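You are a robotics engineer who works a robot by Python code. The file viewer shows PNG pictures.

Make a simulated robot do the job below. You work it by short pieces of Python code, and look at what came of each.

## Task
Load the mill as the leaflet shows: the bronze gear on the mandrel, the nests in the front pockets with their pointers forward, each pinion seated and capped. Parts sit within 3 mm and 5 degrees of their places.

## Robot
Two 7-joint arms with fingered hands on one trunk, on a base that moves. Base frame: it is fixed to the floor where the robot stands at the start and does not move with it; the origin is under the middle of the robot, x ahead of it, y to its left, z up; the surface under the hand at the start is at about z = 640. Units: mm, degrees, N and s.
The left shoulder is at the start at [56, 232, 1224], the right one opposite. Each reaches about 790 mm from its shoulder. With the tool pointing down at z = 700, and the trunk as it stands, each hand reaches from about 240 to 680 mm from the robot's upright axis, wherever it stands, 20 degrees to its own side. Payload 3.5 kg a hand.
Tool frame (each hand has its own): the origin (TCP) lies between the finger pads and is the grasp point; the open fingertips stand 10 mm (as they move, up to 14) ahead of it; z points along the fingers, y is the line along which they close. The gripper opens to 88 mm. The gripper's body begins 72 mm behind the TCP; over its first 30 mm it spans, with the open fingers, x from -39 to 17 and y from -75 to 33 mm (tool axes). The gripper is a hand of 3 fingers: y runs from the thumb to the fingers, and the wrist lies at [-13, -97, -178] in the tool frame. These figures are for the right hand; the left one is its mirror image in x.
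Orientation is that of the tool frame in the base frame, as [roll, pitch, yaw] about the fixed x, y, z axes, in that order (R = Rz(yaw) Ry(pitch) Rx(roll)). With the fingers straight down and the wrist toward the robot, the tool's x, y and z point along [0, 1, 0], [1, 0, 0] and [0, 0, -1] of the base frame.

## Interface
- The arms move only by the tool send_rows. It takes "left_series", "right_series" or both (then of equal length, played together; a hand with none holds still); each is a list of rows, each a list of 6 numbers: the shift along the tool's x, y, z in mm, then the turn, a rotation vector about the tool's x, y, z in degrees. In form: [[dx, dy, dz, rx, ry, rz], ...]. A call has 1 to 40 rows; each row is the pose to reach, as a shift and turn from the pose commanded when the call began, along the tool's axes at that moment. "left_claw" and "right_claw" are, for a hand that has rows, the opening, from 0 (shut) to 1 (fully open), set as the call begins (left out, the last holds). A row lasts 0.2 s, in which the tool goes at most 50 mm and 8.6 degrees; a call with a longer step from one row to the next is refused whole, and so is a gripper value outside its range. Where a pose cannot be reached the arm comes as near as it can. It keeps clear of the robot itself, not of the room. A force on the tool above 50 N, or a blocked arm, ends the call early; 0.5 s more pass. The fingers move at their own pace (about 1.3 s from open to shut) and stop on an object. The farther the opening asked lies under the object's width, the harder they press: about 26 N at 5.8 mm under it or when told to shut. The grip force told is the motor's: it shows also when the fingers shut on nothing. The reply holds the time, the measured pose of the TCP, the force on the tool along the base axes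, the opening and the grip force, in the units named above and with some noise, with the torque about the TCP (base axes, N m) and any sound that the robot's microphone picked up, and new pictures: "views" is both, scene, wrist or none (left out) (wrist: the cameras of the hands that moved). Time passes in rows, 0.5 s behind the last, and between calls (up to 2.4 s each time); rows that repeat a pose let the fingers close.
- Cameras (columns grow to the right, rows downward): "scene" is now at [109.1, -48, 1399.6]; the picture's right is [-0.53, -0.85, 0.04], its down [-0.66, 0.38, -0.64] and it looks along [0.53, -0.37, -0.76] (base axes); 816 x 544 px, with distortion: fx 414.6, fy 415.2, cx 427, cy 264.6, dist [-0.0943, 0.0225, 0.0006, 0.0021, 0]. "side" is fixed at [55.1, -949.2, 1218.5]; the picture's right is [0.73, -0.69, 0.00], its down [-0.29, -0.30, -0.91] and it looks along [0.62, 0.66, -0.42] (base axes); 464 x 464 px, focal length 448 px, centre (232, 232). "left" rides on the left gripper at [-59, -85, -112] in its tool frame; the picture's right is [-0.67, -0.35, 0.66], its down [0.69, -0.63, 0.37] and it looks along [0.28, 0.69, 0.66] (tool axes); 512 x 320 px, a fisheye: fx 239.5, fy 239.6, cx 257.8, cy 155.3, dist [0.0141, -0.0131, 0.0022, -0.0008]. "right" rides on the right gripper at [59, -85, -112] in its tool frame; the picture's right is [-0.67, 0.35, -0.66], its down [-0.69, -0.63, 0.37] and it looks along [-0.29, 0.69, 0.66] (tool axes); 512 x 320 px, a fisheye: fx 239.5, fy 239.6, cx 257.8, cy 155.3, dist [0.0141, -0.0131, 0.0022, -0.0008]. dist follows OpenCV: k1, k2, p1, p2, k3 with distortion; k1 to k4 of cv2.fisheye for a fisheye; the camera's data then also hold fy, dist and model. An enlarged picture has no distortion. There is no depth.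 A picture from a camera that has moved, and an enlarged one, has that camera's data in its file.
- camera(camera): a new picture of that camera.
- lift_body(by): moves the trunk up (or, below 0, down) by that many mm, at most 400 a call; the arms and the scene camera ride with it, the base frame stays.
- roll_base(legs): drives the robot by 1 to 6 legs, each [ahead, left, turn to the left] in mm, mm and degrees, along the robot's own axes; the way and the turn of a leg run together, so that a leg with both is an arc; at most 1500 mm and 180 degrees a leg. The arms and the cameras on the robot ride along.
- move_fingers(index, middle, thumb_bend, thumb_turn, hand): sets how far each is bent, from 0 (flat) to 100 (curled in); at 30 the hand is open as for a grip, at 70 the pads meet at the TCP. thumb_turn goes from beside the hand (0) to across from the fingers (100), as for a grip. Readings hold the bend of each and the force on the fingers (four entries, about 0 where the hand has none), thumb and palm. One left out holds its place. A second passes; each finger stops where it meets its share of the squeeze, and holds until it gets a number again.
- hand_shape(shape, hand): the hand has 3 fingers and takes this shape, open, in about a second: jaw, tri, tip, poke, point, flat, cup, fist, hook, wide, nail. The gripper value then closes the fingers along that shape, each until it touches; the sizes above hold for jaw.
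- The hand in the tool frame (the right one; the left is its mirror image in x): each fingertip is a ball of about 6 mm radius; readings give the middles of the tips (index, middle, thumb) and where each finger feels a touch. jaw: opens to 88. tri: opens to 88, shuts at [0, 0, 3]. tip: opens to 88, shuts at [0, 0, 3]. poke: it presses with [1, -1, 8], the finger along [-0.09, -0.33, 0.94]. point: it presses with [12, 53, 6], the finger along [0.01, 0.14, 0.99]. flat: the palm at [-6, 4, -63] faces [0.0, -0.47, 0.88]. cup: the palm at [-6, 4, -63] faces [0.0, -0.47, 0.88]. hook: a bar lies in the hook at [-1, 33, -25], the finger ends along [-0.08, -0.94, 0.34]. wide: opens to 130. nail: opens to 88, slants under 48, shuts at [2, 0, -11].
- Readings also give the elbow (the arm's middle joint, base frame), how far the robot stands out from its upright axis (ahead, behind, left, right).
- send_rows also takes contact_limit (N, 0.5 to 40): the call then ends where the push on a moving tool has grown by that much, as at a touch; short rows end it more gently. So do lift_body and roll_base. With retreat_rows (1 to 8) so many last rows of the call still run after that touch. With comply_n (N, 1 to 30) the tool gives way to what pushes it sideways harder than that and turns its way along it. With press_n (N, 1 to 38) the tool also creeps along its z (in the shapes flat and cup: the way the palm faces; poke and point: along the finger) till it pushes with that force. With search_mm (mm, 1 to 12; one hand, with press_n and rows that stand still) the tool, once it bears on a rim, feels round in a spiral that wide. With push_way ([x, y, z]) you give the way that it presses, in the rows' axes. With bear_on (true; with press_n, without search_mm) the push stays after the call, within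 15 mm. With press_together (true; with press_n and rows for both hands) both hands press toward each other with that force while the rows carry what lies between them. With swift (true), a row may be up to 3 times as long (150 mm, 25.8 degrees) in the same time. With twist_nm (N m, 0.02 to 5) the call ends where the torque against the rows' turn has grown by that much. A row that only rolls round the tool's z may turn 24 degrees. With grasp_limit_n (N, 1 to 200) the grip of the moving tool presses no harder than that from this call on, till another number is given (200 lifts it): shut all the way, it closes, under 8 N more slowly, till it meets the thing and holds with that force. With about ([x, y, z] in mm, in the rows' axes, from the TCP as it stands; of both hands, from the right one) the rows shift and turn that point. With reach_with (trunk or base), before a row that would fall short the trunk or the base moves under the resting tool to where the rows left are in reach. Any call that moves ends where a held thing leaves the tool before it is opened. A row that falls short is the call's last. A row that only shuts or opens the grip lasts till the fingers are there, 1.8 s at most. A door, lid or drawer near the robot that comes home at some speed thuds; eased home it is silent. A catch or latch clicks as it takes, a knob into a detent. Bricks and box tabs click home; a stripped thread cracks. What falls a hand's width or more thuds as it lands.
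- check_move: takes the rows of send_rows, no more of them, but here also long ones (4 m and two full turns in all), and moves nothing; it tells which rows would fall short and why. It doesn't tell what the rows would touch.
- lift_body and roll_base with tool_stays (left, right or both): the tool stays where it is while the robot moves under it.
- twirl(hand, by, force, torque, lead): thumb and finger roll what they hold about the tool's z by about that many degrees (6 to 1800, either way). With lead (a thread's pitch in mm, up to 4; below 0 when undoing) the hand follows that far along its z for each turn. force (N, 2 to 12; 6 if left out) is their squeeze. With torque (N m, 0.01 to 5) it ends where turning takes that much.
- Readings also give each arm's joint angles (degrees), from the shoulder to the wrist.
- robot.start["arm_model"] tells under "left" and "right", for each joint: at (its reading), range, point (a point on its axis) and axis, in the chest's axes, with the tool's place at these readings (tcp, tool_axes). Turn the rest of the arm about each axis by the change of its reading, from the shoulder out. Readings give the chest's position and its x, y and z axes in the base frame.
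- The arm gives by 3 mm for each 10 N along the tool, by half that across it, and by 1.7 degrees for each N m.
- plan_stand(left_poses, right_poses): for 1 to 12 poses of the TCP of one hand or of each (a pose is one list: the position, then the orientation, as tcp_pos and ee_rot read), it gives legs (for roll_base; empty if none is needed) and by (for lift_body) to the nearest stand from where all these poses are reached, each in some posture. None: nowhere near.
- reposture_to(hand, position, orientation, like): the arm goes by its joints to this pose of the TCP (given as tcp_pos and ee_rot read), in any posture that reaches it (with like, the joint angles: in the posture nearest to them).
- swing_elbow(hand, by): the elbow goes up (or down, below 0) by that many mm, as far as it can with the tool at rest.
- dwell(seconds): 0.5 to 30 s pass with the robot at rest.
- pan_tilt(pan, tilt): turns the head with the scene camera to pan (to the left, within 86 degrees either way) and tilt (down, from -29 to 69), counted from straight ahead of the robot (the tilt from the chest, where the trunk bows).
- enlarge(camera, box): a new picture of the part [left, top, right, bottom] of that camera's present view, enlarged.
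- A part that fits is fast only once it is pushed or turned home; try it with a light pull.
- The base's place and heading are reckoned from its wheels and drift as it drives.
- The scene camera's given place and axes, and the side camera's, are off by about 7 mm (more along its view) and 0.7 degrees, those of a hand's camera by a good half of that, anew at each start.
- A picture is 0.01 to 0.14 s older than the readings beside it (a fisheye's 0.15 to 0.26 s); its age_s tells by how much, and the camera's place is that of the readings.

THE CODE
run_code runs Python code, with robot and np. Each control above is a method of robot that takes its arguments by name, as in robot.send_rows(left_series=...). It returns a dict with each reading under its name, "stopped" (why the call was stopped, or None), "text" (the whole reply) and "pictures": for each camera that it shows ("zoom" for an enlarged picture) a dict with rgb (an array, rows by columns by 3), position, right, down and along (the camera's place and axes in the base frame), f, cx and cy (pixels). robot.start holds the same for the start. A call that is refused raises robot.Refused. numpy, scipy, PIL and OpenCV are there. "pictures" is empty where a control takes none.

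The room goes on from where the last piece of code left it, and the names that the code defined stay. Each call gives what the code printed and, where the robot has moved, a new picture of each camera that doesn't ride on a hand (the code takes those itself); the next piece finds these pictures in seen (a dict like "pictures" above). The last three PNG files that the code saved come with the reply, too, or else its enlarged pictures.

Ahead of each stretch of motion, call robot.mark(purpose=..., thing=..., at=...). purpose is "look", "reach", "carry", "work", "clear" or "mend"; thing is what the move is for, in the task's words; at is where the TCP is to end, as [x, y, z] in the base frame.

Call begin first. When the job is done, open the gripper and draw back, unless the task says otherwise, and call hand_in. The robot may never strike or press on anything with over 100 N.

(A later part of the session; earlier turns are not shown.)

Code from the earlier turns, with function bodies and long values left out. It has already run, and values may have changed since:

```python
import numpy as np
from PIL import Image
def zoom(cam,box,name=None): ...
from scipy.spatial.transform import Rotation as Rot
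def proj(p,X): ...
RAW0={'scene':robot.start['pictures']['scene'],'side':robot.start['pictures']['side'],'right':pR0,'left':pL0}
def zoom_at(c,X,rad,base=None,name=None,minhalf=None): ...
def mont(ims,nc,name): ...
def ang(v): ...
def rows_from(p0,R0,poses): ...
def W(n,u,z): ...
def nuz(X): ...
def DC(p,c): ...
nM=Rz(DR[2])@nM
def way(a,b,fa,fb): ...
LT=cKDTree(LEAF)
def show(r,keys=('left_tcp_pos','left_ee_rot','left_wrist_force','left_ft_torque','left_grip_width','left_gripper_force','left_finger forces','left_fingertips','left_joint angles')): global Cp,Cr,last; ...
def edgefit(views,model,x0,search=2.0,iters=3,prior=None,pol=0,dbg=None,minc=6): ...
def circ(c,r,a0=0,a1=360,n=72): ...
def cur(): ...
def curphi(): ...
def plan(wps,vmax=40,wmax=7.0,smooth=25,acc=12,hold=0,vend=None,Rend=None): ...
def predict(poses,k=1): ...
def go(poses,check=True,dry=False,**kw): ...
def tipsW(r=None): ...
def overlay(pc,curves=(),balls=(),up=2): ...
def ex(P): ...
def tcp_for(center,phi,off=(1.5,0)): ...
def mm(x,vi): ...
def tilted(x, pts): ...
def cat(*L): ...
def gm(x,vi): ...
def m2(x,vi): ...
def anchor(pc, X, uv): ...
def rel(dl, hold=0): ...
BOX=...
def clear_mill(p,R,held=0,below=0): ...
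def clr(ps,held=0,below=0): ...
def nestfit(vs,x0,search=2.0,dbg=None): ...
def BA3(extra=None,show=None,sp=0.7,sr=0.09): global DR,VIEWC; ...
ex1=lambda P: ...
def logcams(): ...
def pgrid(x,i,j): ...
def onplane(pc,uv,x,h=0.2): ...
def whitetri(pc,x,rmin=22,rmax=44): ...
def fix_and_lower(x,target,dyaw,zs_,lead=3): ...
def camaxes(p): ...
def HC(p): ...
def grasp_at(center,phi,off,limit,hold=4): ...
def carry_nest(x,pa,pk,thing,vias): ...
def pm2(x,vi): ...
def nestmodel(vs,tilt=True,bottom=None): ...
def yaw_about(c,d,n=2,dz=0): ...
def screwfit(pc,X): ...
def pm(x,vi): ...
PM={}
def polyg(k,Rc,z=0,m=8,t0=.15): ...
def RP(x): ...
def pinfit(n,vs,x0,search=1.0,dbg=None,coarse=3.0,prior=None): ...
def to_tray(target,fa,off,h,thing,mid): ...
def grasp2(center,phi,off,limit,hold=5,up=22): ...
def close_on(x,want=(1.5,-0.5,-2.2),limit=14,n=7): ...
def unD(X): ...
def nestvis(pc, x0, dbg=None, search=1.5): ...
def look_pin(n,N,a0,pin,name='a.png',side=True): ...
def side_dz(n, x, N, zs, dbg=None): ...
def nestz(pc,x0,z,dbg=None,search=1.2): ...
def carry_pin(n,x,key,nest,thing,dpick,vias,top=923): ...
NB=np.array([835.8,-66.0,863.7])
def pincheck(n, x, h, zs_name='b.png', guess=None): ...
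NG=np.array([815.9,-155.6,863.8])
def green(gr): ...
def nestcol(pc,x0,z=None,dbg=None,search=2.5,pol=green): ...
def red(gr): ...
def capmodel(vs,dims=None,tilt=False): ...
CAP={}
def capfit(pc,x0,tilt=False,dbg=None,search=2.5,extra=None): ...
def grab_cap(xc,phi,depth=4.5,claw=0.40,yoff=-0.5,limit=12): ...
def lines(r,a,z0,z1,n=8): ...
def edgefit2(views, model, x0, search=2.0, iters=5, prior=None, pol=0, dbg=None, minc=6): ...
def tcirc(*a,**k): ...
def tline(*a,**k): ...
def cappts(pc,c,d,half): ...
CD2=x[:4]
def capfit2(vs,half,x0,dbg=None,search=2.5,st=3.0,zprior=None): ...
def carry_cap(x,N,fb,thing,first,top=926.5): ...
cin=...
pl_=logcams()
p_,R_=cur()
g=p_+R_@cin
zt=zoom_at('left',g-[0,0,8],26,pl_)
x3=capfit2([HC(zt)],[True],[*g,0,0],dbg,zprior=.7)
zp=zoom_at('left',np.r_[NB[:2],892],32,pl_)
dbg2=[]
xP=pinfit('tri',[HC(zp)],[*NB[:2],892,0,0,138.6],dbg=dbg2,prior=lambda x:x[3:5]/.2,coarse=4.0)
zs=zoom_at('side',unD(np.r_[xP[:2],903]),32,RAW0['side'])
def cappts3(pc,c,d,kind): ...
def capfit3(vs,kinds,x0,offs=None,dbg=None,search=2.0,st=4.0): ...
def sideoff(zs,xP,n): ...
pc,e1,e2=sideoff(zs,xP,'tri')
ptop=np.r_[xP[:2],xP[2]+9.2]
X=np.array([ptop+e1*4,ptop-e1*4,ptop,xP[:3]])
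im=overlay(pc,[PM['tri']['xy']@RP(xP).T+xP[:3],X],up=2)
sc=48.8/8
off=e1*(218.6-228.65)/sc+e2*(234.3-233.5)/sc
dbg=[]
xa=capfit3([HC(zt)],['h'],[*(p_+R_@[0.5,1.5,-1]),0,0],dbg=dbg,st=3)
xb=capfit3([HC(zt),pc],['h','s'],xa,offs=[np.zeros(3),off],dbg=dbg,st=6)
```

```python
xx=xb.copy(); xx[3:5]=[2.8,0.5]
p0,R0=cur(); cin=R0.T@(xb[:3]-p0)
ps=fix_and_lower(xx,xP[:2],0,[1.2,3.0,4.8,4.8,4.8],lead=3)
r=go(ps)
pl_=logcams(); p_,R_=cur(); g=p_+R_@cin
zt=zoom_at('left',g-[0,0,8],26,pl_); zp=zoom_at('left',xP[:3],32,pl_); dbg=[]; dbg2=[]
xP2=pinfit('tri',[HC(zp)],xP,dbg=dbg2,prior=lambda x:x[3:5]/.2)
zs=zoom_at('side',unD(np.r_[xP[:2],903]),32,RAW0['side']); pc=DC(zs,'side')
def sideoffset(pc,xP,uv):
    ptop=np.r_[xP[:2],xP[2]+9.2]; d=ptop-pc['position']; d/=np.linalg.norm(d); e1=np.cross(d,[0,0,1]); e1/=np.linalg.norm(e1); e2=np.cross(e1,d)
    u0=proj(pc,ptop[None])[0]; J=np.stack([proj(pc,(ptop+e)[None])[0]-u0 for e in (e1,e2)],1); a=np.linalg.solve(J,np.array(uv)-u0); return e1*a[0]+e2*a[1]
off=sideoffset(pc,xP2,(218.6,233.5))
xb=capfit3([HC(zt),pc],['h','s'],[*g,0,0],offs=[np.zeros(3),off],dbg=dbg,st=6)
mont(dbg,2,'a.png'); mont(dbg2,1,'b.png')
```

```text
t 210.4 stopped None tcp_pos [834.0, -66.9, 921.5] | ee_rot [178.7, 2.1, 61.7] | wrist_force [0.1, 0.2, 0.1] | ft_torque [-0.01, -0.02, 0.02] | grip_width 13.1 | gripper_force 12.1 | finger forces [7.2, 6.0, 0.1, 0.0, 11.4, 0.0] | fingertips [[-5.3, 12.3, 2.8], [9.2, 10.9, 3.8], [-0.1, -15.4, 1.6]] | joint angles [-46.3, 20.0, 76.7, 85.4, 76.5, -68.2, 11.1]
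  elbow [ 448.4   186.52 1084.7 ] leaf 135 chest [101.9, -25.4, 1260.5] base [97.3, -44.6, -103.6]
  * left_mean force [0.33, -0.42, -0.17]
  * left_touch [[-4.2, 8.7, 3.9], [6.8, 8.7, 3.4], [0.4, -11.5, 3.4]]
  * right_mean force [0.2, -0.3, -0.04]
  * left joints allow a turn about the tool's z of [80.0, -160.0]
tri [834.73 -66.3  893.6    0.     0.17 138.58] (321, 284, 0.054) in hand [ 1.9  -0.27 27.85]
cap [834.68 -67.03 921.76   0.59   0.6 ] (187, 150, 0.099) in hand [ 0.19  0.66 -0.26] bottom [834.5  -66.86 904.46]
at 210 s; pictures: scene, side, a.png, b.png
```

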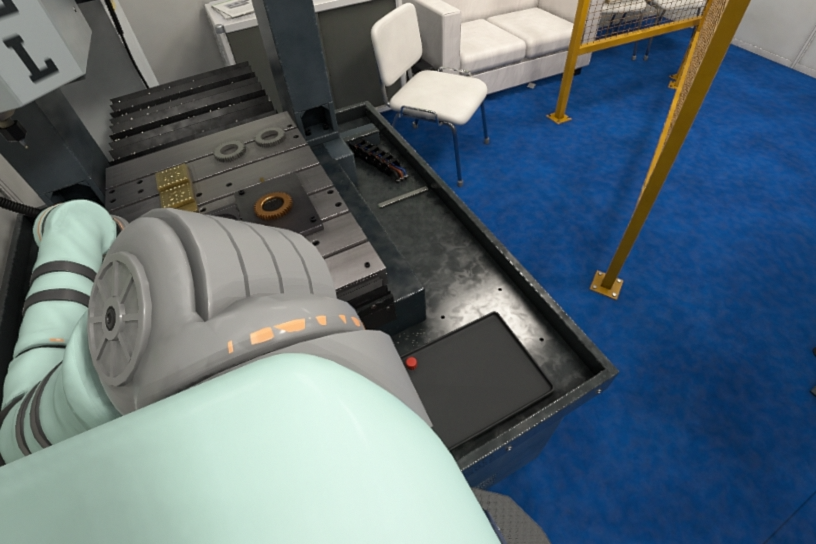

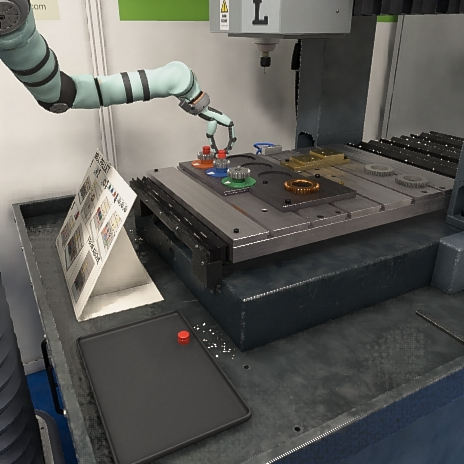

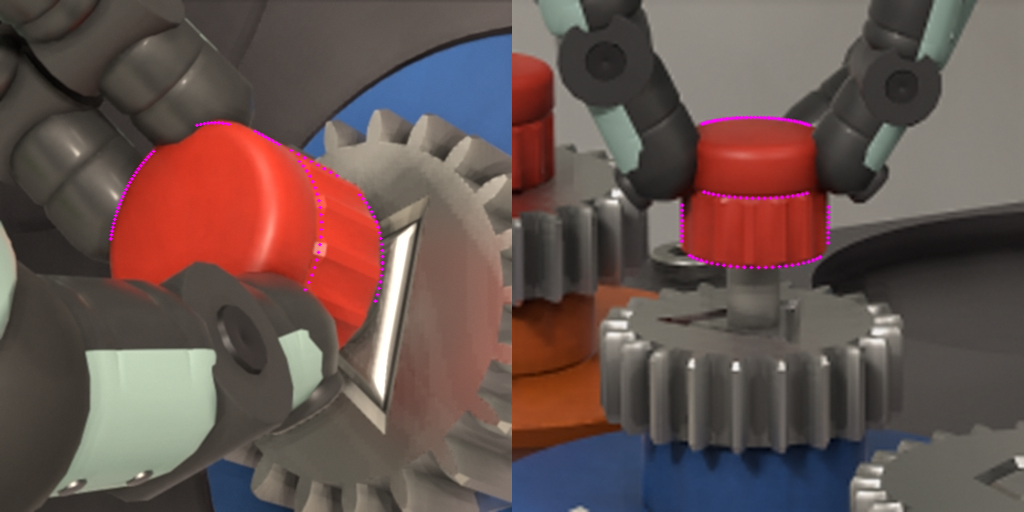

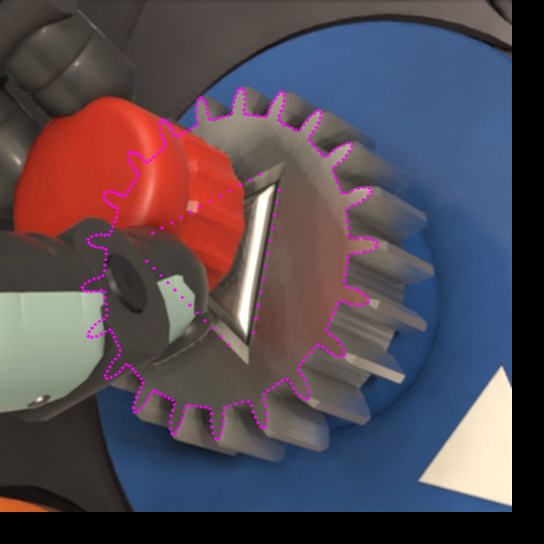

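```python
d=[0.1,0.5]
ps=rel([[*d,-z] for z in (0.8,2.2,4,6,8,10,11.5,12.5,13.3)])
r=go(ps,contact_limit=5)
pl_=logcams(); p_,R_=cur(); g=p_+R_@[0.2,0.7,-0.5]
zt=zoom_at('left',g-[0,0,8],26,pl_); zp=zoom_at('left',xP[:3],32,pl_); dbg=[]; dbg2=[]
xP2=pinfit('tri',[HC(zp)],xP2,dbg=dbg2,prior=lambda x:x[3:5]/.2)
zs=zoom_at('side',unD(np.r_[xP[:2],903]),32,RAW0['side']); pc=DC(zs,'side')
off=sideoffset(pc,xP2,(218.6,233.5))
xb=capfit3([HC(zt),pc],['h','s'],[*g,0,0],offs=[np.zeros(3),off],dbg=dbg,st=6)
print('gap',xb[2]-17.3-xP2[2])
mont(dbg,2,'a.png'); Image.fromarray(np.asarray(zs['rgb'])).save('c.png')
```

```text
t 212.0 stopped stopped in row 5 (left hand): the force on the tool changed by as much as was asked; the commanded pose now lies on the row's line, as far along as the tool got tcp_pos [834.4, -65.2, 916.4] | ee_rot [178.7, 2.1, 61.7] | wrist_force [1.4, -0.5, -0.5] | ft_torque [-0.02, -0.03, 0.02] | grip_width 12.4 | gripper_force 12.1 | finger forces [7.2, 5.3, 0.0, 0.1, 10.1, 0.0] | fingertips [[-5.3, 12.3, 2.8], [9.4, 9.7, 3.8], [0.3, -15.0, 2.9]] | joint angles [-46.1, 19.8, 76.5, 85.0, 76.3, -67.7, 10.6]
  elbow [ 449.5   184.82 1085.5 ] leaf 133 chest [101.9, -25.3, 1260.5] base [97.3, -44.6, -103.6]
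  * left_touch [[-4.4, 9.2, 4.4], [7.9, 8.7, 5.3], [-0.5, -10.7, 3.0]]
  * left joints allow a turn about the tool's z of [80.0, -150.0]
  * stopped in row 5 (left hand) the force on the tool changed by as much as was asked; the commanded pose now lies on the row's line, as far along as the tool got
tri [834.62 -64.7  892.62  -0.01   0.12 138.83] (298, 267, 0.05) in hand [ 1.42 -0.58 23.73]
cap [833.96 -64.94 917.06   1.59  -1.82] (177, 145, 0.103) in hand [-0.01 -0.5  -0.67] bottom [834.5  -64.46 899.77]
gap 7.134981952350927
at 212 s; pictures: scene, side, a.png, c.png
```

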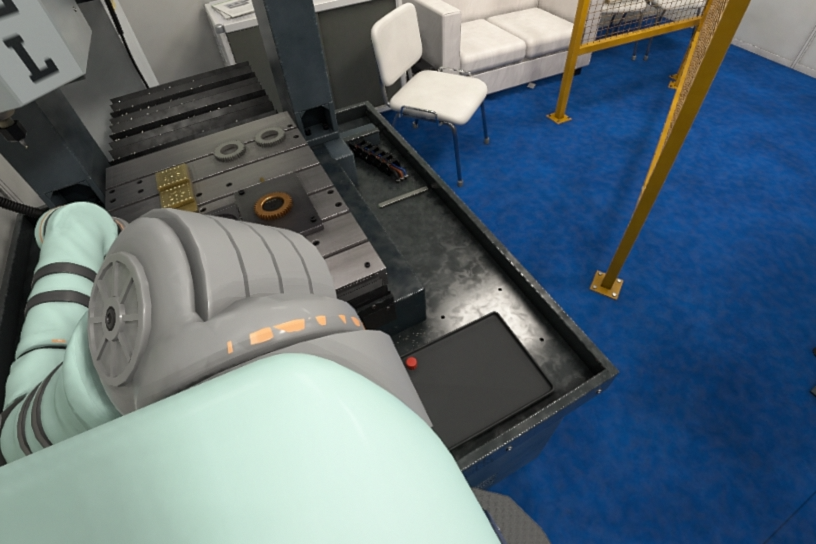

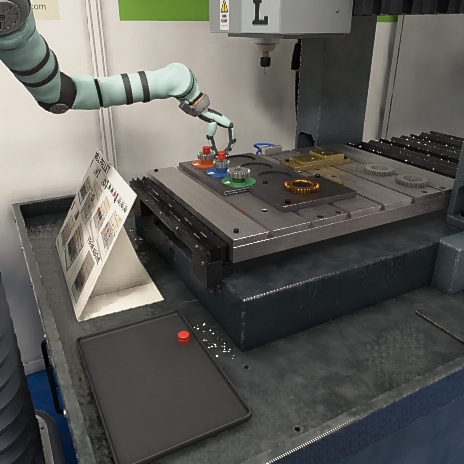

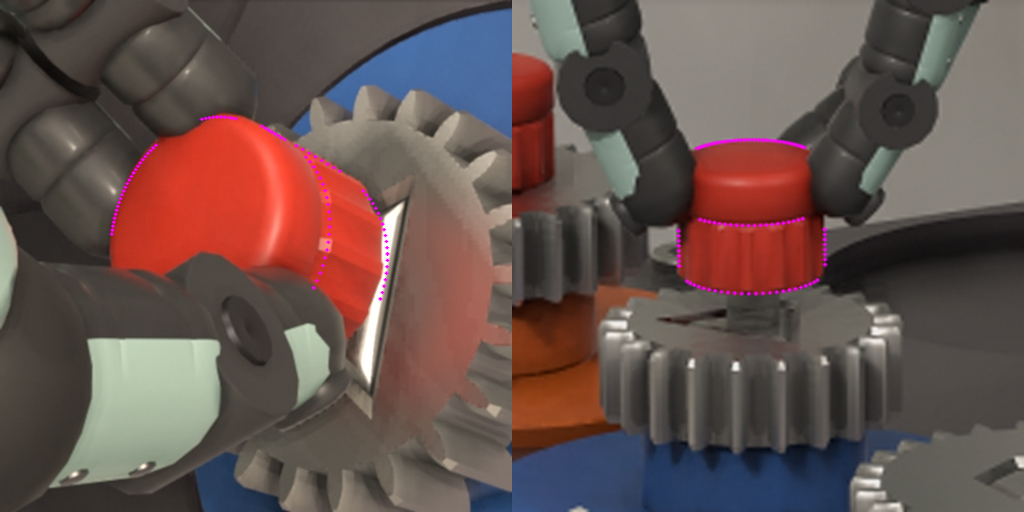

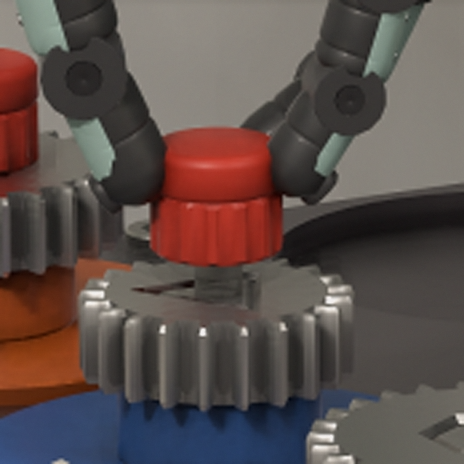

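```python
d=[0.3,0.0]
ps=rel([[*d,-z] for z in (1.2,3,5,6.5,7.7,8.7,9.3)])
r=go(ps,contact_limit=7)
def capcheck(n,uv,xPc):
    global pl_,p_,R_,zt,zp,zs,xP2,xb,pc
    pl_=logcams(); p_,R_=cur(); g=p_+R_@cin
    zt=zoom_at('left',g-[0,0,8],26,pl_); zp=zoom_at('left',xPc[:3],32,pl_); dbg=[]; dbg2=[]
    xP2=pinfit(n,[HC(zp)],xP2,dbg=dbg2,prior=lambda x:x[3:5]/.2)
    zs=zoom_at('side',unD(np.r_[xPc[:2],903]),32,RAW0['side']); pc=DC(zs,'side')
    off=sideoffset(pc,xP2,uv)
    xb=capfit3([HC(zt),pc],['h','s'],[*g,0,0],offs=[np.zeros(3),off],dbg=dbg,st=6)
    print('gap',xb[2]-17.3-xP2[2])
    mont(dbg,2,'a.png'); Image.fromarray(np.asarray(zs['rgb'])).save('c.png')
cin=np.array([0,0,-0.7])
capcheck('tri',(218.6,233.5),xP)
```

```text
t 213.6 stopped None tcp_pos [834.4, -66.4, 909.1] | ee_rot [178.6, 2.1, 61.7] | wrist_force [1.5, 0.0, 3.5] | ft_torque [-0.01, 0.01, 0.0] | grip_width 12.2 | gripper_force 12.0 | finger forces [8.1, 5.6, 0.0, 0.1, 11.1, 0.0] | fingertips [[-5.3, 12.3, 2.8], [9.4, 9.7, 3.8], [0.3, -15.0, 2.9]] | joint angles [-45.5, 19.7, 76.3, 84.0, 75.8, -66.6, 9.4]
  elbow [ 450.79  181.42 1084.  ] leaf 129 chest [101.6, -25.5, 1260.5] base [97.3, -44.6, -103.6]
  * left_touch [[-4.5, 8.4, 3.8], [7.8, 8.1, 4.9], [0.0, -10.9, 3.5]]
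  * left joints allow a turn about the tool's z of [70.0, -150.0]
tri [834.68 -66.52 892.3    0.09   0.55 139.15] (277, 236, 0.058) in hand [ 0.64 -0.11 16.79]
cap [835.14 -66.37 909.86   1.51   1.8 ] (186, 143, 0.098) in hand [ 0.35  0.65 -0.76] bottom [834.6  -65.91 892.58]
gap 0.2629664366054385
at 214 s; pictures: scene, side, a.png, c.png
```

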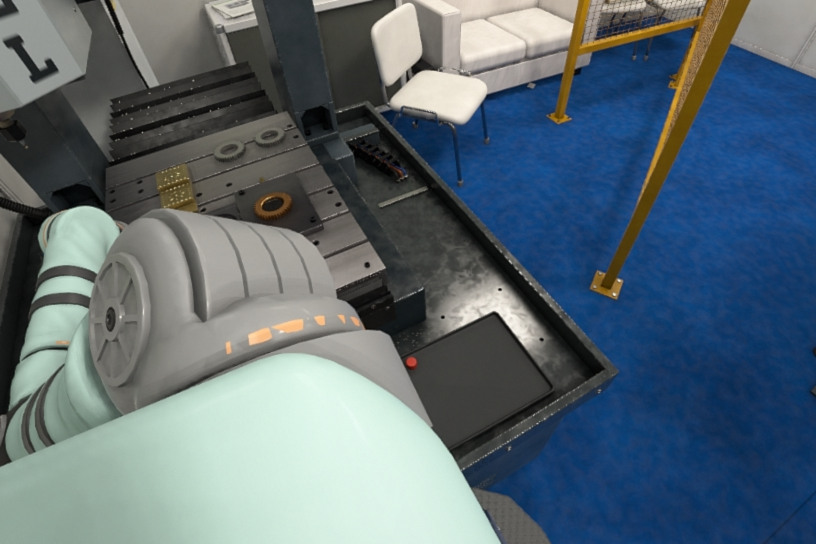

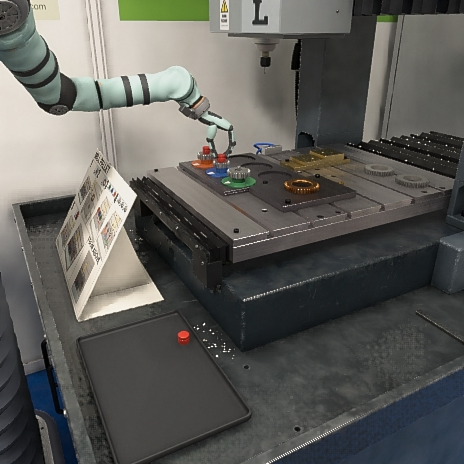

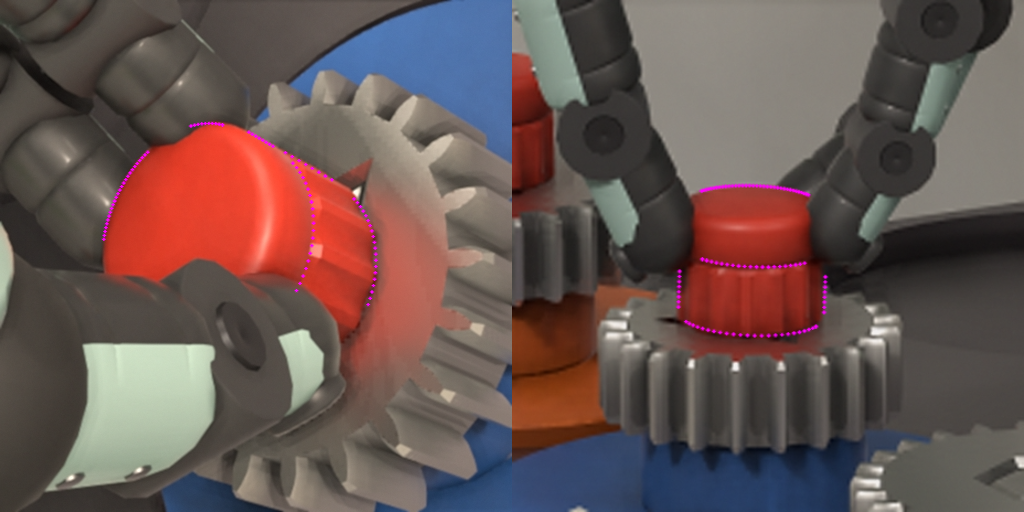

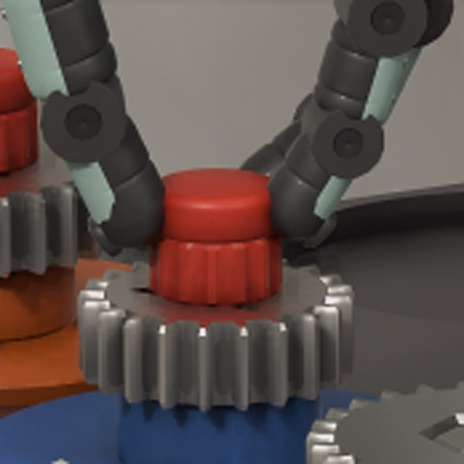

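```python
p_,R_=cur()
robot.mark(purpose='clear',thing='cap on the blue nest',at=[float(p_[0]),float(p_[1]),942.0])
r=robot.send_rows(left_series=[[0,0,-0.5,0,0,0]],left_claw=0.40); show(r)
zs=zoom_at('side',unD(np.r_[xP[:2],903]),32,RAW0['side'])
c1=np.r_[CAP['c1'][:2],661.7]; print(nuz(c1))
za=zoom_at('side',unD(c1),45,RAW0['side']); zb=zoom('scene',[392,340,440,385])
```

```text
t 215.1 stopped None tcp_pos [834.5, -66.8, 908.9] | ee_rot [178.7, 2.1, 61.7] | wrist_force [-1.1, 0.2, -1.0] | ft_torque [0.02, 0.02, -0.01] | grip_width 32.9 | gripper_force 0.0 | finger forces [0.1, 0.0, 0.1, 0.0, 0.0, 0.0] | fingertips [[-5.6, 22.5, 3.8], [8.4, 23.5, 4.5], [0.2, -25.6, 2.9]] | joint angles [-45.4, 19.7, 76.2, 83.9, 75.7, -66.6, 9.4]
  elbow [ 450.14  180.66 1082.8 ] leaf 129 chest [101.8, -25.4, 1260.5] base [97.3, -44.6, -103.6]
  * left joints allow a turn about the tool's z of [70.0, -150.0]
  * heard snap
[ 563.15 -224.2   661.7 ]
at 215 s; pictures: scene, side, 674_zoom.png, 675_zoom.png, 676_zoom.png
```

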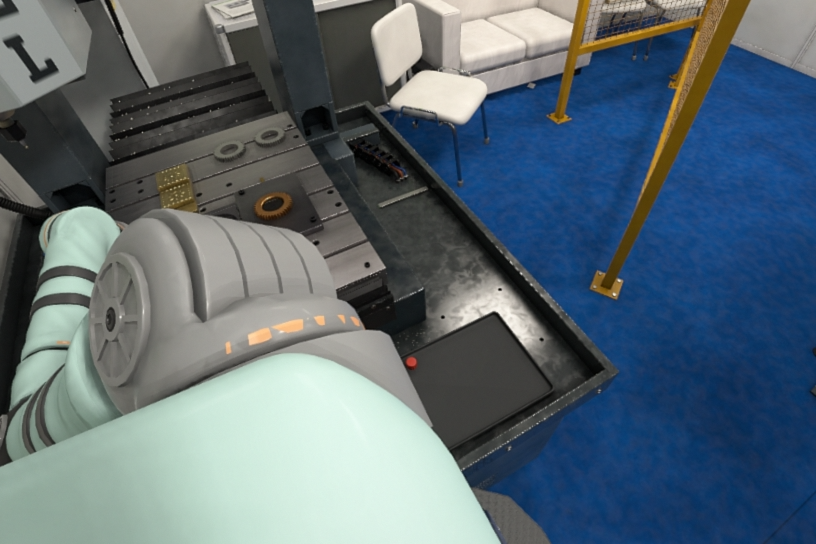

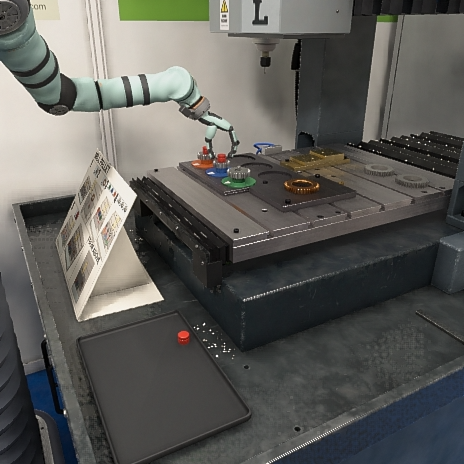

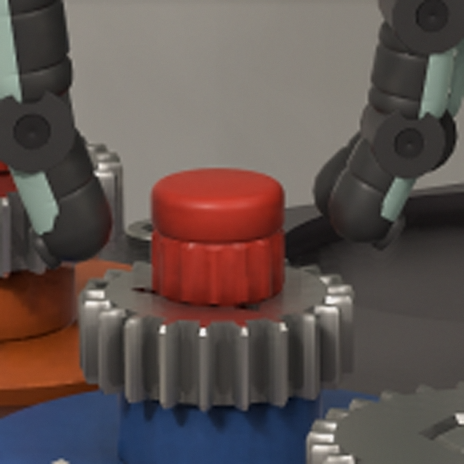

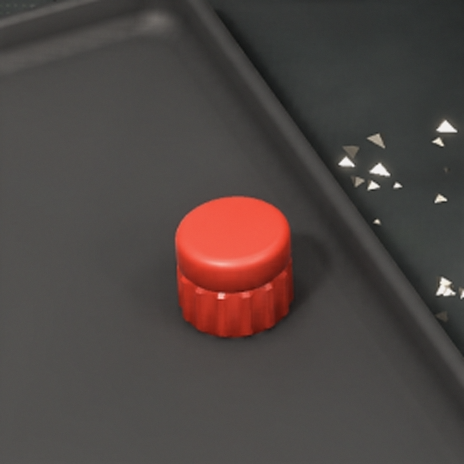

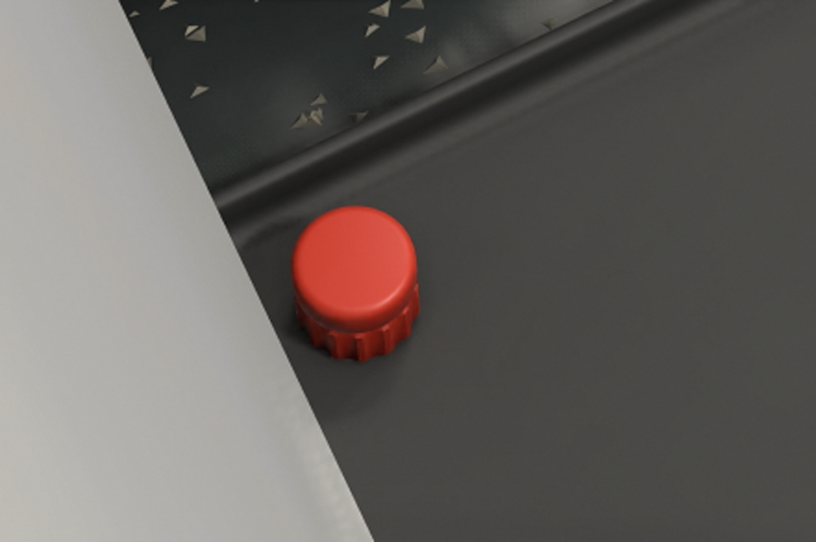

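```python
p_,R_=cur(); f0=curphi()
def path_c1(fa,h=24,off=(2,0)):
    hov=tcp_for(c1,fa,off)+[0,0,h]
    return plan([(np.r_[p_[:2],942],f0),(W(740,-110,938),f0*.8+fa*.2),(W(585,-290,905),f0*.45+fa*.55),(W(500,-275,780),f0*.1+fa*.9),(hov+nM*-8+[0,0,14],fa),(hov,fa)],smooth=18,hold=2)
for fa in (-85,-75,-65,-55,35,45,55,65):
    ps=path_c1(fa); ps2=ps[:-2]+[(ps[-1][0]-[0,0,27],ps[-1][1])]
    t=robot.check_move(left_series=rows_from(*cur(),ps2))['text']
    print(fa,len(ps),predict(ps2),clr(ps2)[3:].min(),clr(ps2)[-4:],t[:150].replace('\n',' '))
```

```text
-85 26 pred err 0.0 margin 15 leaf -37 q [-27.  23.   5.  83.  35. -24.   7.] elbow [ 461.   86. 1009.] 13.0 [16. 13. 13. 13.] every row is in reach left fingertips at the last pose, as now bent (base frame): [[496.0, -369.0, 654.0], [510.0, -368.0, 654.0], [497.0, -321.0, 655
-75 26 pred err 0.0 margin 14 leaf -23 q [-27.  18.   8.  85.  19. -28.  27.] elbow [ 440.   86. 1001.] 15.0 [22. 17. 15. 19.] every row is in reach left fingertips at the last pose, as now bent (base frame): [[500.0, -369.0, 654.0], [514.0, -366.0, 654.0], [493.0, -322.0, 655
-65 26 pred err 0.0 margin 14 leaf -10 q [-26.  15.   9.  86.   7. -33.  45.] elbow [424.  83. 994.] 12.0 [21. 14. 12. 16.] every row is in reach left fingertips at the last pose, as now bent (base frame): [[505.0, -369.0, 654.0], [517.0, -363.0, 654.0], [489.0, -324.0, 655
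-55 26 pred err 0.0 margin 14 leaf 4 q [-25.  13.   9.  87.  -2. -40.  62.] elbow [414.  77. 989.] 10.0 [18. 12. 10. 14.] every row is in reach left fingertips at the last pose, as now bent (base frame): [[509.0, -368.0, 654.0], [520.0, -360.0, 654.0], [485.0, -326.0, 655
35 26 pred err 0.0 margin 8 leaf 82 q [   3.   -2.   35.   72.   -7. -100.  144.] elbow [350. -69. 958.] 8.0 [11. 10.  8. 12.] every row is in reach left fingertips at the last pose, as now bent (base frame): [[524.0, -338.0, 654.0], [516.0, -326.0, 654.0], [482.0, -362.0, 655
45 26 pred err 0.0 margin 7 leaf 81 q [   7.   -3.   43.   68.   -8. -104.  150.] elbow [348. -93. 961.] 10.0 [17. 12. 10. 14.] every row is in reach left fingertips at the last pose, as now bent (base frame): [[522.0, -334.0, 654.0], [512.0, -324.0, 654.0], [485.0, -365.0, 655
55 26 pred err 0.0 margin 6 leaf 79 q [  12.   -3.   51.   65.   -9. -106.  156.] elbow [ 348. -116.  966.] 12.0 [21. 15. 12. 16.] every row is in reach left fingertips at the last pose, as now bent (base frame): [[520.0, -331.0, 654.0], [509.0, -323.0, 654.0], [489.0, -367.0, 655
65 27 pred err 0.0 margin 5 leaf 78 q [  17.   -3.   60.   61.  -12. -108.  162.] elbow [ 351. -139.  972.] 15.0 [23. 17. 15. 17.] every row is in reach left fingertips at the last pose, as now bent (base frame): [[517.0, -328.0, 654.0], [504.0, -322.0, 654.0], [493.0, -369.0, 655
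at 215 s; pictures: scene, side
```

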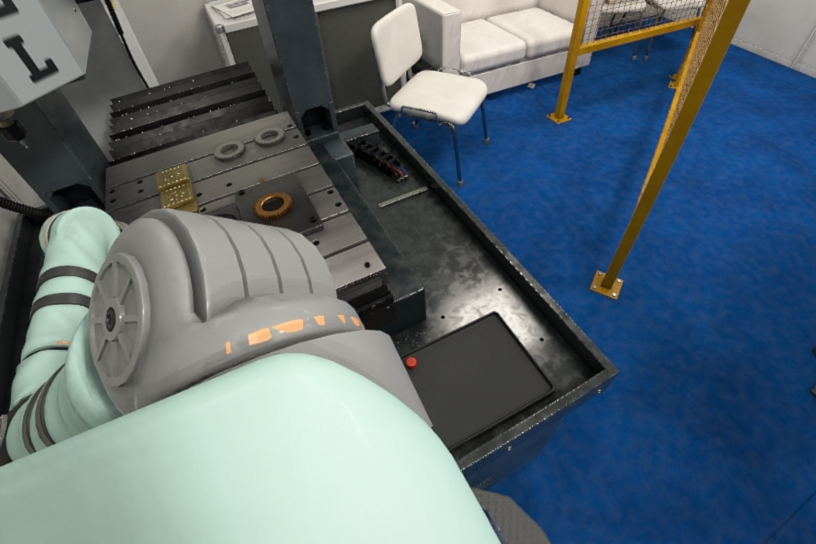

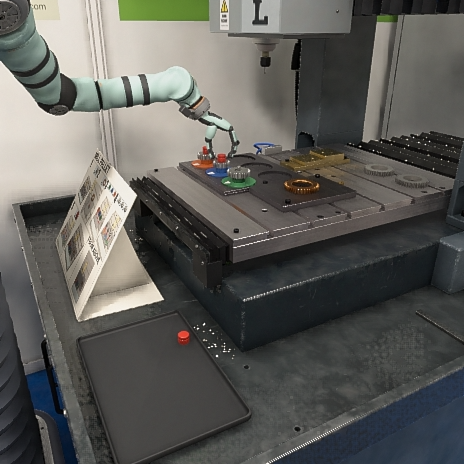

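```python
print(BOX)
def clear2(p,R,yo=24):
    pts=[(p+R@[2,yo,3],15),(p+R@[0,-yo,3],8),(p+R@[2,yo+20,-35],17),(p+R@[0,-40,-50],18),(p+R@[0,15,-75],30),(p+R@[-59,-85,-112],30),(p+R@[13,-97,-178],55),(p+R@[5,-50,-120],45)]
    best=(1e9,)
    for i,(X,r) in enumerate(pts):
        x=nuz(X)
        for j,(lo,hi) in enumerate(BOX): best=min(best,(round(float(np.linalg.norm(np.maximum(0,np.maximum(np.array(lo)-x,x-np.array(hi))))-r)),i,j))
        best=min(best,(round(float(LT.query(X)[0]-r)),i,-1))
    return best
fa=55
hov=tcp_for(c1,fa,(1.5,1.5))+[0,0,24]
ps=plan([(np.r_[p_[:2],944],f0),(W(740,-95,940),f0*.85+fa*.15),(W(575,-235,915),f0*.5+fa*.5),(W(520,-245,790),f0*.12+fa*.88),(hov-nM*12+[0,0,22],fa),(hov,fa)],smooth=18,hold=2)
ps2=ps[:-2]+[(ps[-1][0]-[0,0,27],ps[-1][1])]
for p,R in ps2: print(nuz(p).round(), round(ang(R[:,1])), clear2(p,R))
print(predict(ps2)); print(robot.check_move(left_series=rows_from(*cur(),ps2))['text'])
```

```text
[((668, -234, 600), (1300, 330, 850)), ((613, -233, 752), (668, 330, 848)), ((649, -310, 600), (1300, 400, 758)), ((768, -20, 850), (1020, 275, 862)), ((826, -170, 850), (1040, -20, 878))]
[828. 120. 915.] -28 (35, 0, 3)
[827. 116. 932.] -28 (53, 0, 3)
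[817.  92. 943.] -27 (64, 0, 3)
[802.  56. 943.] -25 (63, 0, 3)
[787.  19. 942.] -22 (58, 0, 4)
[772. -18. 941.] -20 (53, 0, 4)
[756. -55. 941.] -18 (60, 0, 4)
[739. -91. 939.] -15 (71, 0, 4)
[ 711. -120.  936.] -11 (68, 0, 0)
[ 681. -145.  931.] -5 (63, 0, 0)
[ 650. -171.  926.] 0 (59, 0, 0)
[ 620. -197.  922.] 5 (56, 0, 1)
[ 590. -222.  916.] 11 (51, 0, 1)
[ 568. -236.  897.] 18 (38, 0, 1)
[ 555. -239.  870.] 25 (29, 0, 1)
[ 543. -241.  842.] 32 (33, 2, 1)
[ 531. -243.  814.] 39 (40, 2, 1)
[ 525. -242.  781.] 46 (50, 2, 1)
[ 537. -235.  746.] 50 (40, 4, 1)
[ 548. -229.  720.] 53 (30, 4, 1)
[ 556. -227.  701.] 55 (21, 4, 1)
[ 562. -226.  689.] 55 (15, 4, 1)
[ 564. -226.  686.] 55 (13, 4, 1)
[ 564. -226.  659.] 55 (17, 4, 1)
pred err 0.0 margin 6 leaf 90 q [  12.   -3.   51.   65.   -9. -106.  157.] elbow [ 348. -117.  966.]
every row is in reach
left fingertips at the last pose, as now bent (base frame): [[519.0, -332.0, 654.0], [507.0, -324.0, 654.0], [487.0, -368.0, 655.0]]
at 215 s; pictures: scene, side
```

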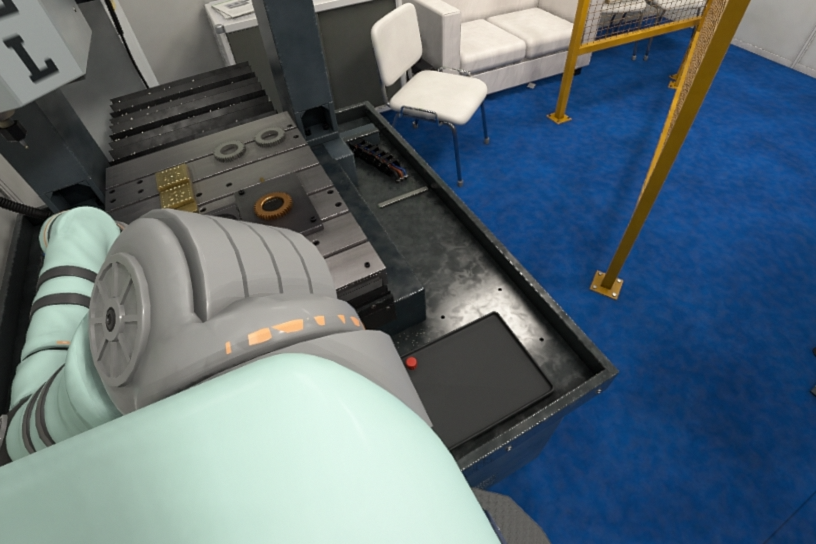

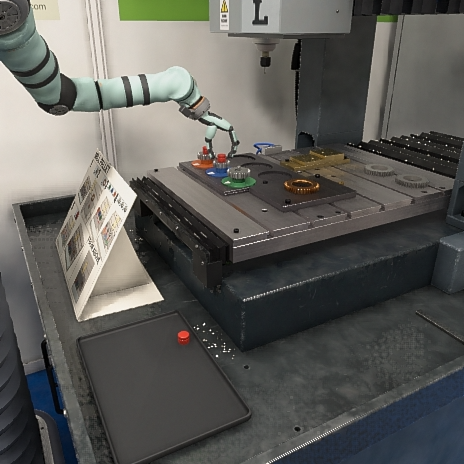

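```python
robot.mark(purpose='reach',thing='third cap',at=[float(v) for v in hov-[0,0,27]])
r=go(ps)
pl_=logcams()
zt=zoom_at('left',c1-[0,0,8],36,pl_); dbg=[]
xc=capfit(HC(zt),np.r_[c1,0,0],dbg=dbg)
zo=zoom('side',[180,135,265,200]); za=zoom('side',[130,240,260,370])
mont(dbg,1,'a.png'); Image.fromarray(np.asarray(zo['rgb'])).save('b.png'); Image.fromarray(np.asarray(za['rgb'])).save('c.png')
```

```text
t 220.8 stopped None tcp_pos [500.9, -347.3, 684.4] | ee_rot [-179.8, 0.2, 145.2] | wrist_force [0.0, 0.6, -0.2] | ft_torque [0.01, 0.01, 0.0] | grip_width 32.9 | gripper_force 0.0 | finger forces [0.0, 0.1, 0.0, 0.0, 0.0, 0.0] | fingertips [[-5.6, 22.5, 3.8], [8.4, 23.5, 4.5], [0.2, -25.6, 2.9]] | joint angles [3.5, 3.7, 31.7, 73.1, 16.3, -122.9, 171.4]
  elbow [376.72 -77.25 961.7 ] leaf 97 chest [101.3, -27.2, 1260.0] base [97.3, -44.6, -103.6]
  * left_mean force [-0.14, -0.1, 0.18]
  * right_mean force [-0.24, -0.1, -0.14]
  * left joints allow a turn about the tool's z of [360.0, -60.0]
cap [ 499.24 -340.62  660.66    0.      0.  ] (59, 51, 0.052) in hand [ 5.26  4.62 23.7 ]
at 221 s; pictures: scene, side, a.png, b.png, c.png
```

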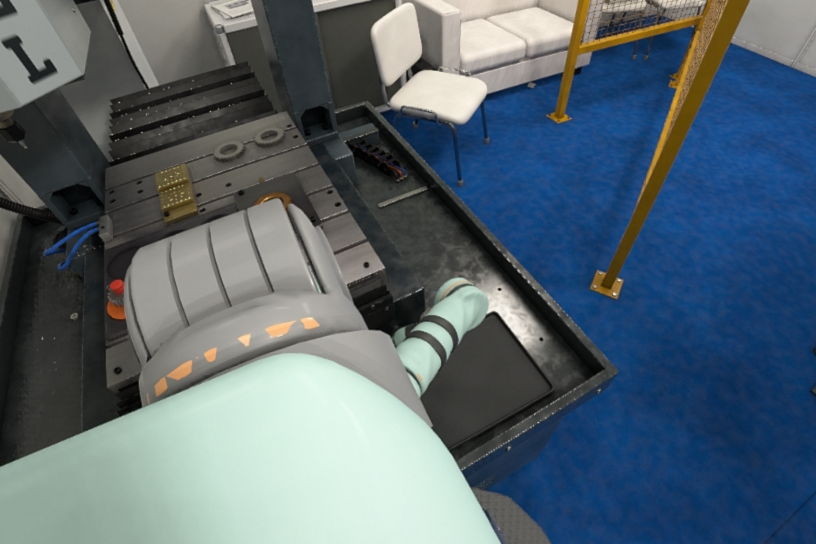

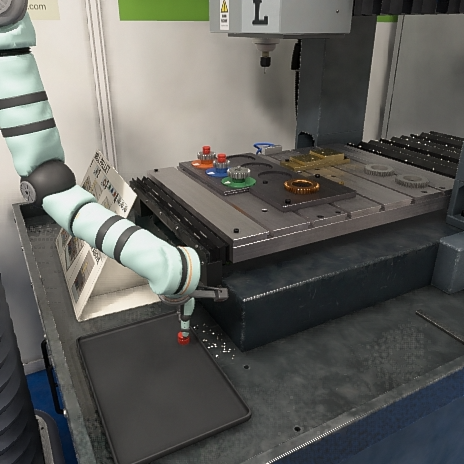

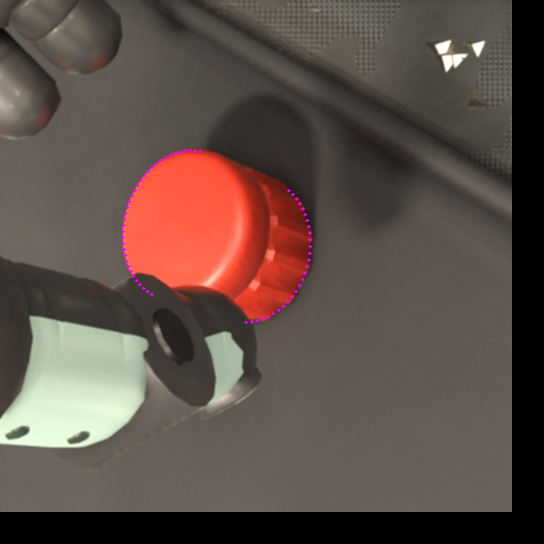

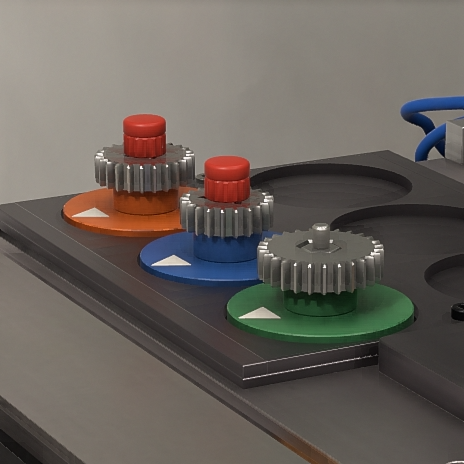

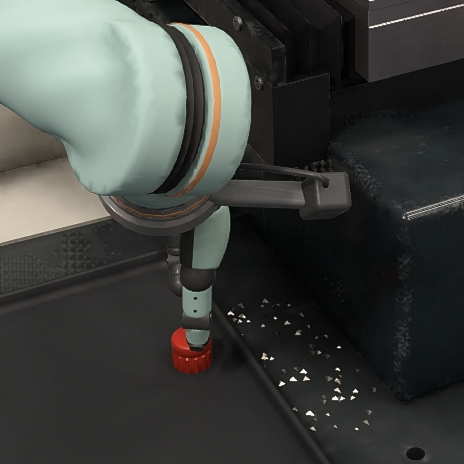

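```python
phi=curphi()
tg_=tcp_for([*xc[:2],xc[2]-3.5],phi,(1.8,1.2)); p_,_=cur()
ps=plan([(np.r_[tg_[:2],p_[2]-7],phi),(tg_,phi)],vmax=10,acc=3,smooth=4)
r=go(ps,contact_limit=3,left_claw=0.35)
pl_=logcams(); zt=zoom_at('left',xc[:3]-[0,0,8],26,pl_); dbg=[]
p_,R_=cur()
x1=capfit2([HC(zt)],[True],[*xc[:3],0,0],dbg,zprior=1.5,st=.3)
mont(dbg,1,'a.png')
inh=R_.T@(x1[:3]-p_)
if not r['stopped'] and abs(inh[0]-1.8)<2.5 and abs(inh[2]+3.5)<2:
    r=close_on(x1,want=(1.8,1.2,-3.5),limit=12,n=6)
    p_,R_=cur(); pl_=logcams(); g=p_+R_@[1.8,1.5,-3.5]
    zt=zoom_at('left',g-[0,0,8],26,pl_)
    x3=capfit2([HC(zt)],[True],[*g,0,0],dbg,zprior=.7)
    mont(dbg,2,'a.png')
```

```text
t 222.6 stopped None tcp_pos [500.2, -342.5, 659.1] | ee_rot [-179.8, 0.2, 145.2] | wrist_force [-0.3, -0.3, 0.7] | ft_torque [0.02, 0.03, 0.01] | grip_width 31.0 | gripper_force 0.0 | finger forces [0.1, 0.0, 0.0, 0.1, 0.1, 0.1] | fingertips [[-5.0, 21.2, 2.8], [8.3, 21.2, 4.0], [-0.4, -21.6, 2.8]] | joint angles [4.0, 5.6, 29.6, 65.7, 14.8, -115.7, 171.3]
  elbow [387.01 -81.89 963.2 ] leaf 91 chest [101.3, -27.3, 1260.0] base [97.3, -44.6, -103.6]
  * left joints allow a turn about the tool's z of [360.0, -40.0]
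cap [ 498.84 -341.24  659.85   -0.1     0.08] (89, 87, 0.035) in hand [ 1.83  0.25 -0.75]
at 223 s; pictures: scene, side, a.png
```

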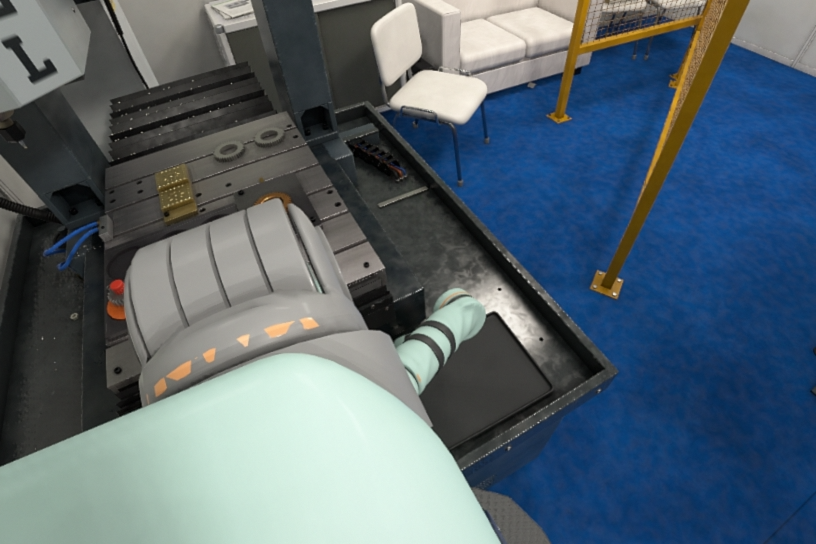

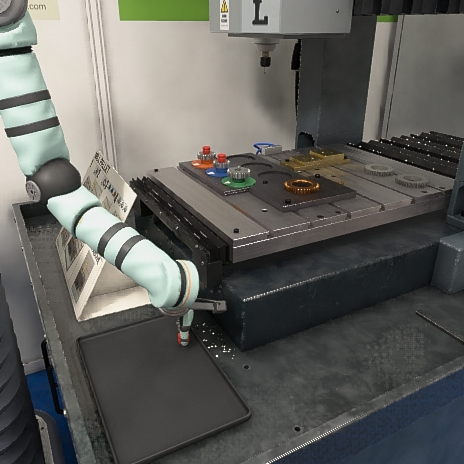

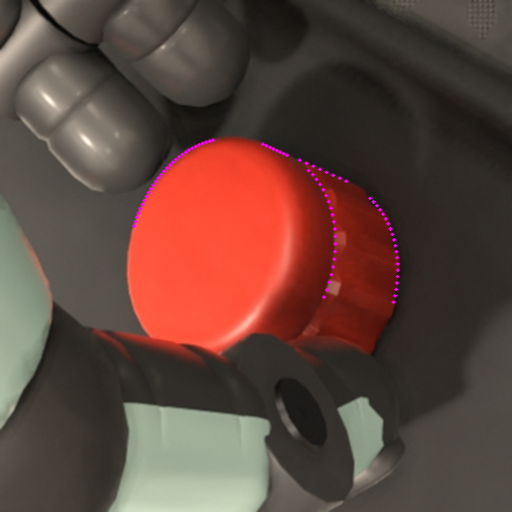

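```python
r=close_on(x1,want=(1.8,0.5,-3.9),limit=12,n=6)
p_,R_=cur(); pl_=logcams(); g=p_+R_@[1.8,1.2,-3.5]
zt=zoom_at('left',g-[0,0,8],26,pl_); dbg=[]
x3=capfit3([HC(zt)],['h'],[*g,0,0],dbg=dbg,st=2)
mont(dbg,1,'a.png')
cin=R_.T@(x3[:3]-p_); f0=curphi(); fb=-28; d=fb-f0
hov=tcp_for([*NG[:2],928.0+cin[2]],fb,cin[:2])
ps=plan([(p_+[0,0,22]-nM*4,f0),(W(530,-240,745),f0+d*.08),(W(530,-245,830),f0+d*.25),(W(580,-230,920),f0+d*.5),(W(740,-90,945),f0+d*.85),(hov+[0,0,20],fb),(hov,fb)],smooth=15,hold=2)
for p,R in ps: print(nuz(p).round(), round(ang(R[:,1])), clear2(p,R,14), clear_mill(p,R,11,14).round())
print(predict(ps)); print(robot.check_move(left_series=rows_from(*cur(),ps))['text'])
```

```text
t 224.0 stopped None tcp_pos [500.6, -342.8, 656.2] | ee_rot [-179.8, 0.2, 145.3] | wrist_force [-0.2, -0.2, -0.3] | ft_torque [0.04, 0.01, 0.01] | grip_width 16.8 | gripper_force 8.8 | finger forces [4.0, 3.1, 0.0, 0.0, 7.3, 0.1] | fingertips [[-5.2, 12.0, 2.8], [8.9, 11.7, 3.1], [0.0, -16.3, 2.1]] | joint angles [4.2, 5.9, 29.3, 64.7, 14.6, -114.9, 171.4]
  elbow [387.21 -87.28 962.1 ] leaf 91 chest [101.3, -27.3, 1260.0] base [97.3, -44.6, -103.6]
  * left_mean force [-0.14, 0.2, 0.36]
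  * left_touch [[-2.4, 8.9, 2.8], [6.8, 8.1, 2.5], [0.3, -12.5, 1.5]]
  * right_mean force [-0.07, 0.0, 0.2]
  * left joints allow a turn about the tool's z of [360.0, -40.0]
cap [ 499.46 -341.02  662.95   -1.74   -1.  ] (94, 92, 0.031) in hand [ 1.93  0.79 -6.76] bottom [ 499.76 -341.54  645.66]
[ 563. -223.  662.] 55 (17, 4, 1) 17.0
[ 558. -225.  679.] 55 (19, 4, 1) 19.0
[ 548. -230.  706.] 53 (29, 4, 1) 29.0
[ 534. -238.  741.] 49 (42, 4, 1) 41.0
[ 530. -242.  780.] 43 (45, 4, 1) 40.0
[ 531. -244.  819.] 36 (45, 2, 1) 36.0
[ 543. -241.  852.] 29 (44, 2, 1) 19.0
[ 559. -236.  882.] 22 (39, 0, 1) 24.0
[ 577. -230.  911.] 15 (50, 0, 1) 52.0
[ 605. -208.  924.] 9 (58, 0, 1) 61.0
[ 634. -183.  928.] 4 (62, 0, 1) 65.0
[ 664. -157.  933.] -2 (65, 0, 0) 68.0
[ 693. -131.  938.] -7 (70, 0, 0) 73.0
[ 723. -105.  942.] -12 (74, 0, 0) 68.0
[750. -77. 944.] -17 (74, 0, 4) 58.0
[774. -45. 944.] -20 (58, 0, 4) 55.0
[796. -16. 943.] -23 (49, 0, 4) 53.0
[813.   7. 942.] -26 (51, 0, 4) 52.0
[825.  22. 936.] -27 (53, 0, 4) 53.0
[828.  27. 925.] -28 (45, 0, 3) 46.0
[829.  28. 921.] -28 (41, 0, 3) 44.0
[829.  28. 921.] -28 (41, 0, 3) 44.0
[829.  28. 921.] -28 (41, 0, 3) 44.0
pred err 0.0 margin 1 leaf 87 q [-47.  26.  64.  95.  65. -69.  34.] elbow [ 476.  181. 1094.]
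every row is in reach
left fingertips at the last pose, as now bent (base frame): [[822.0, -169.0, 918.0], [829.0, -156.0, 919.0], [800.0, -151.0, 920.0]]
at 224 s; pictures: scene, side, a.png
```

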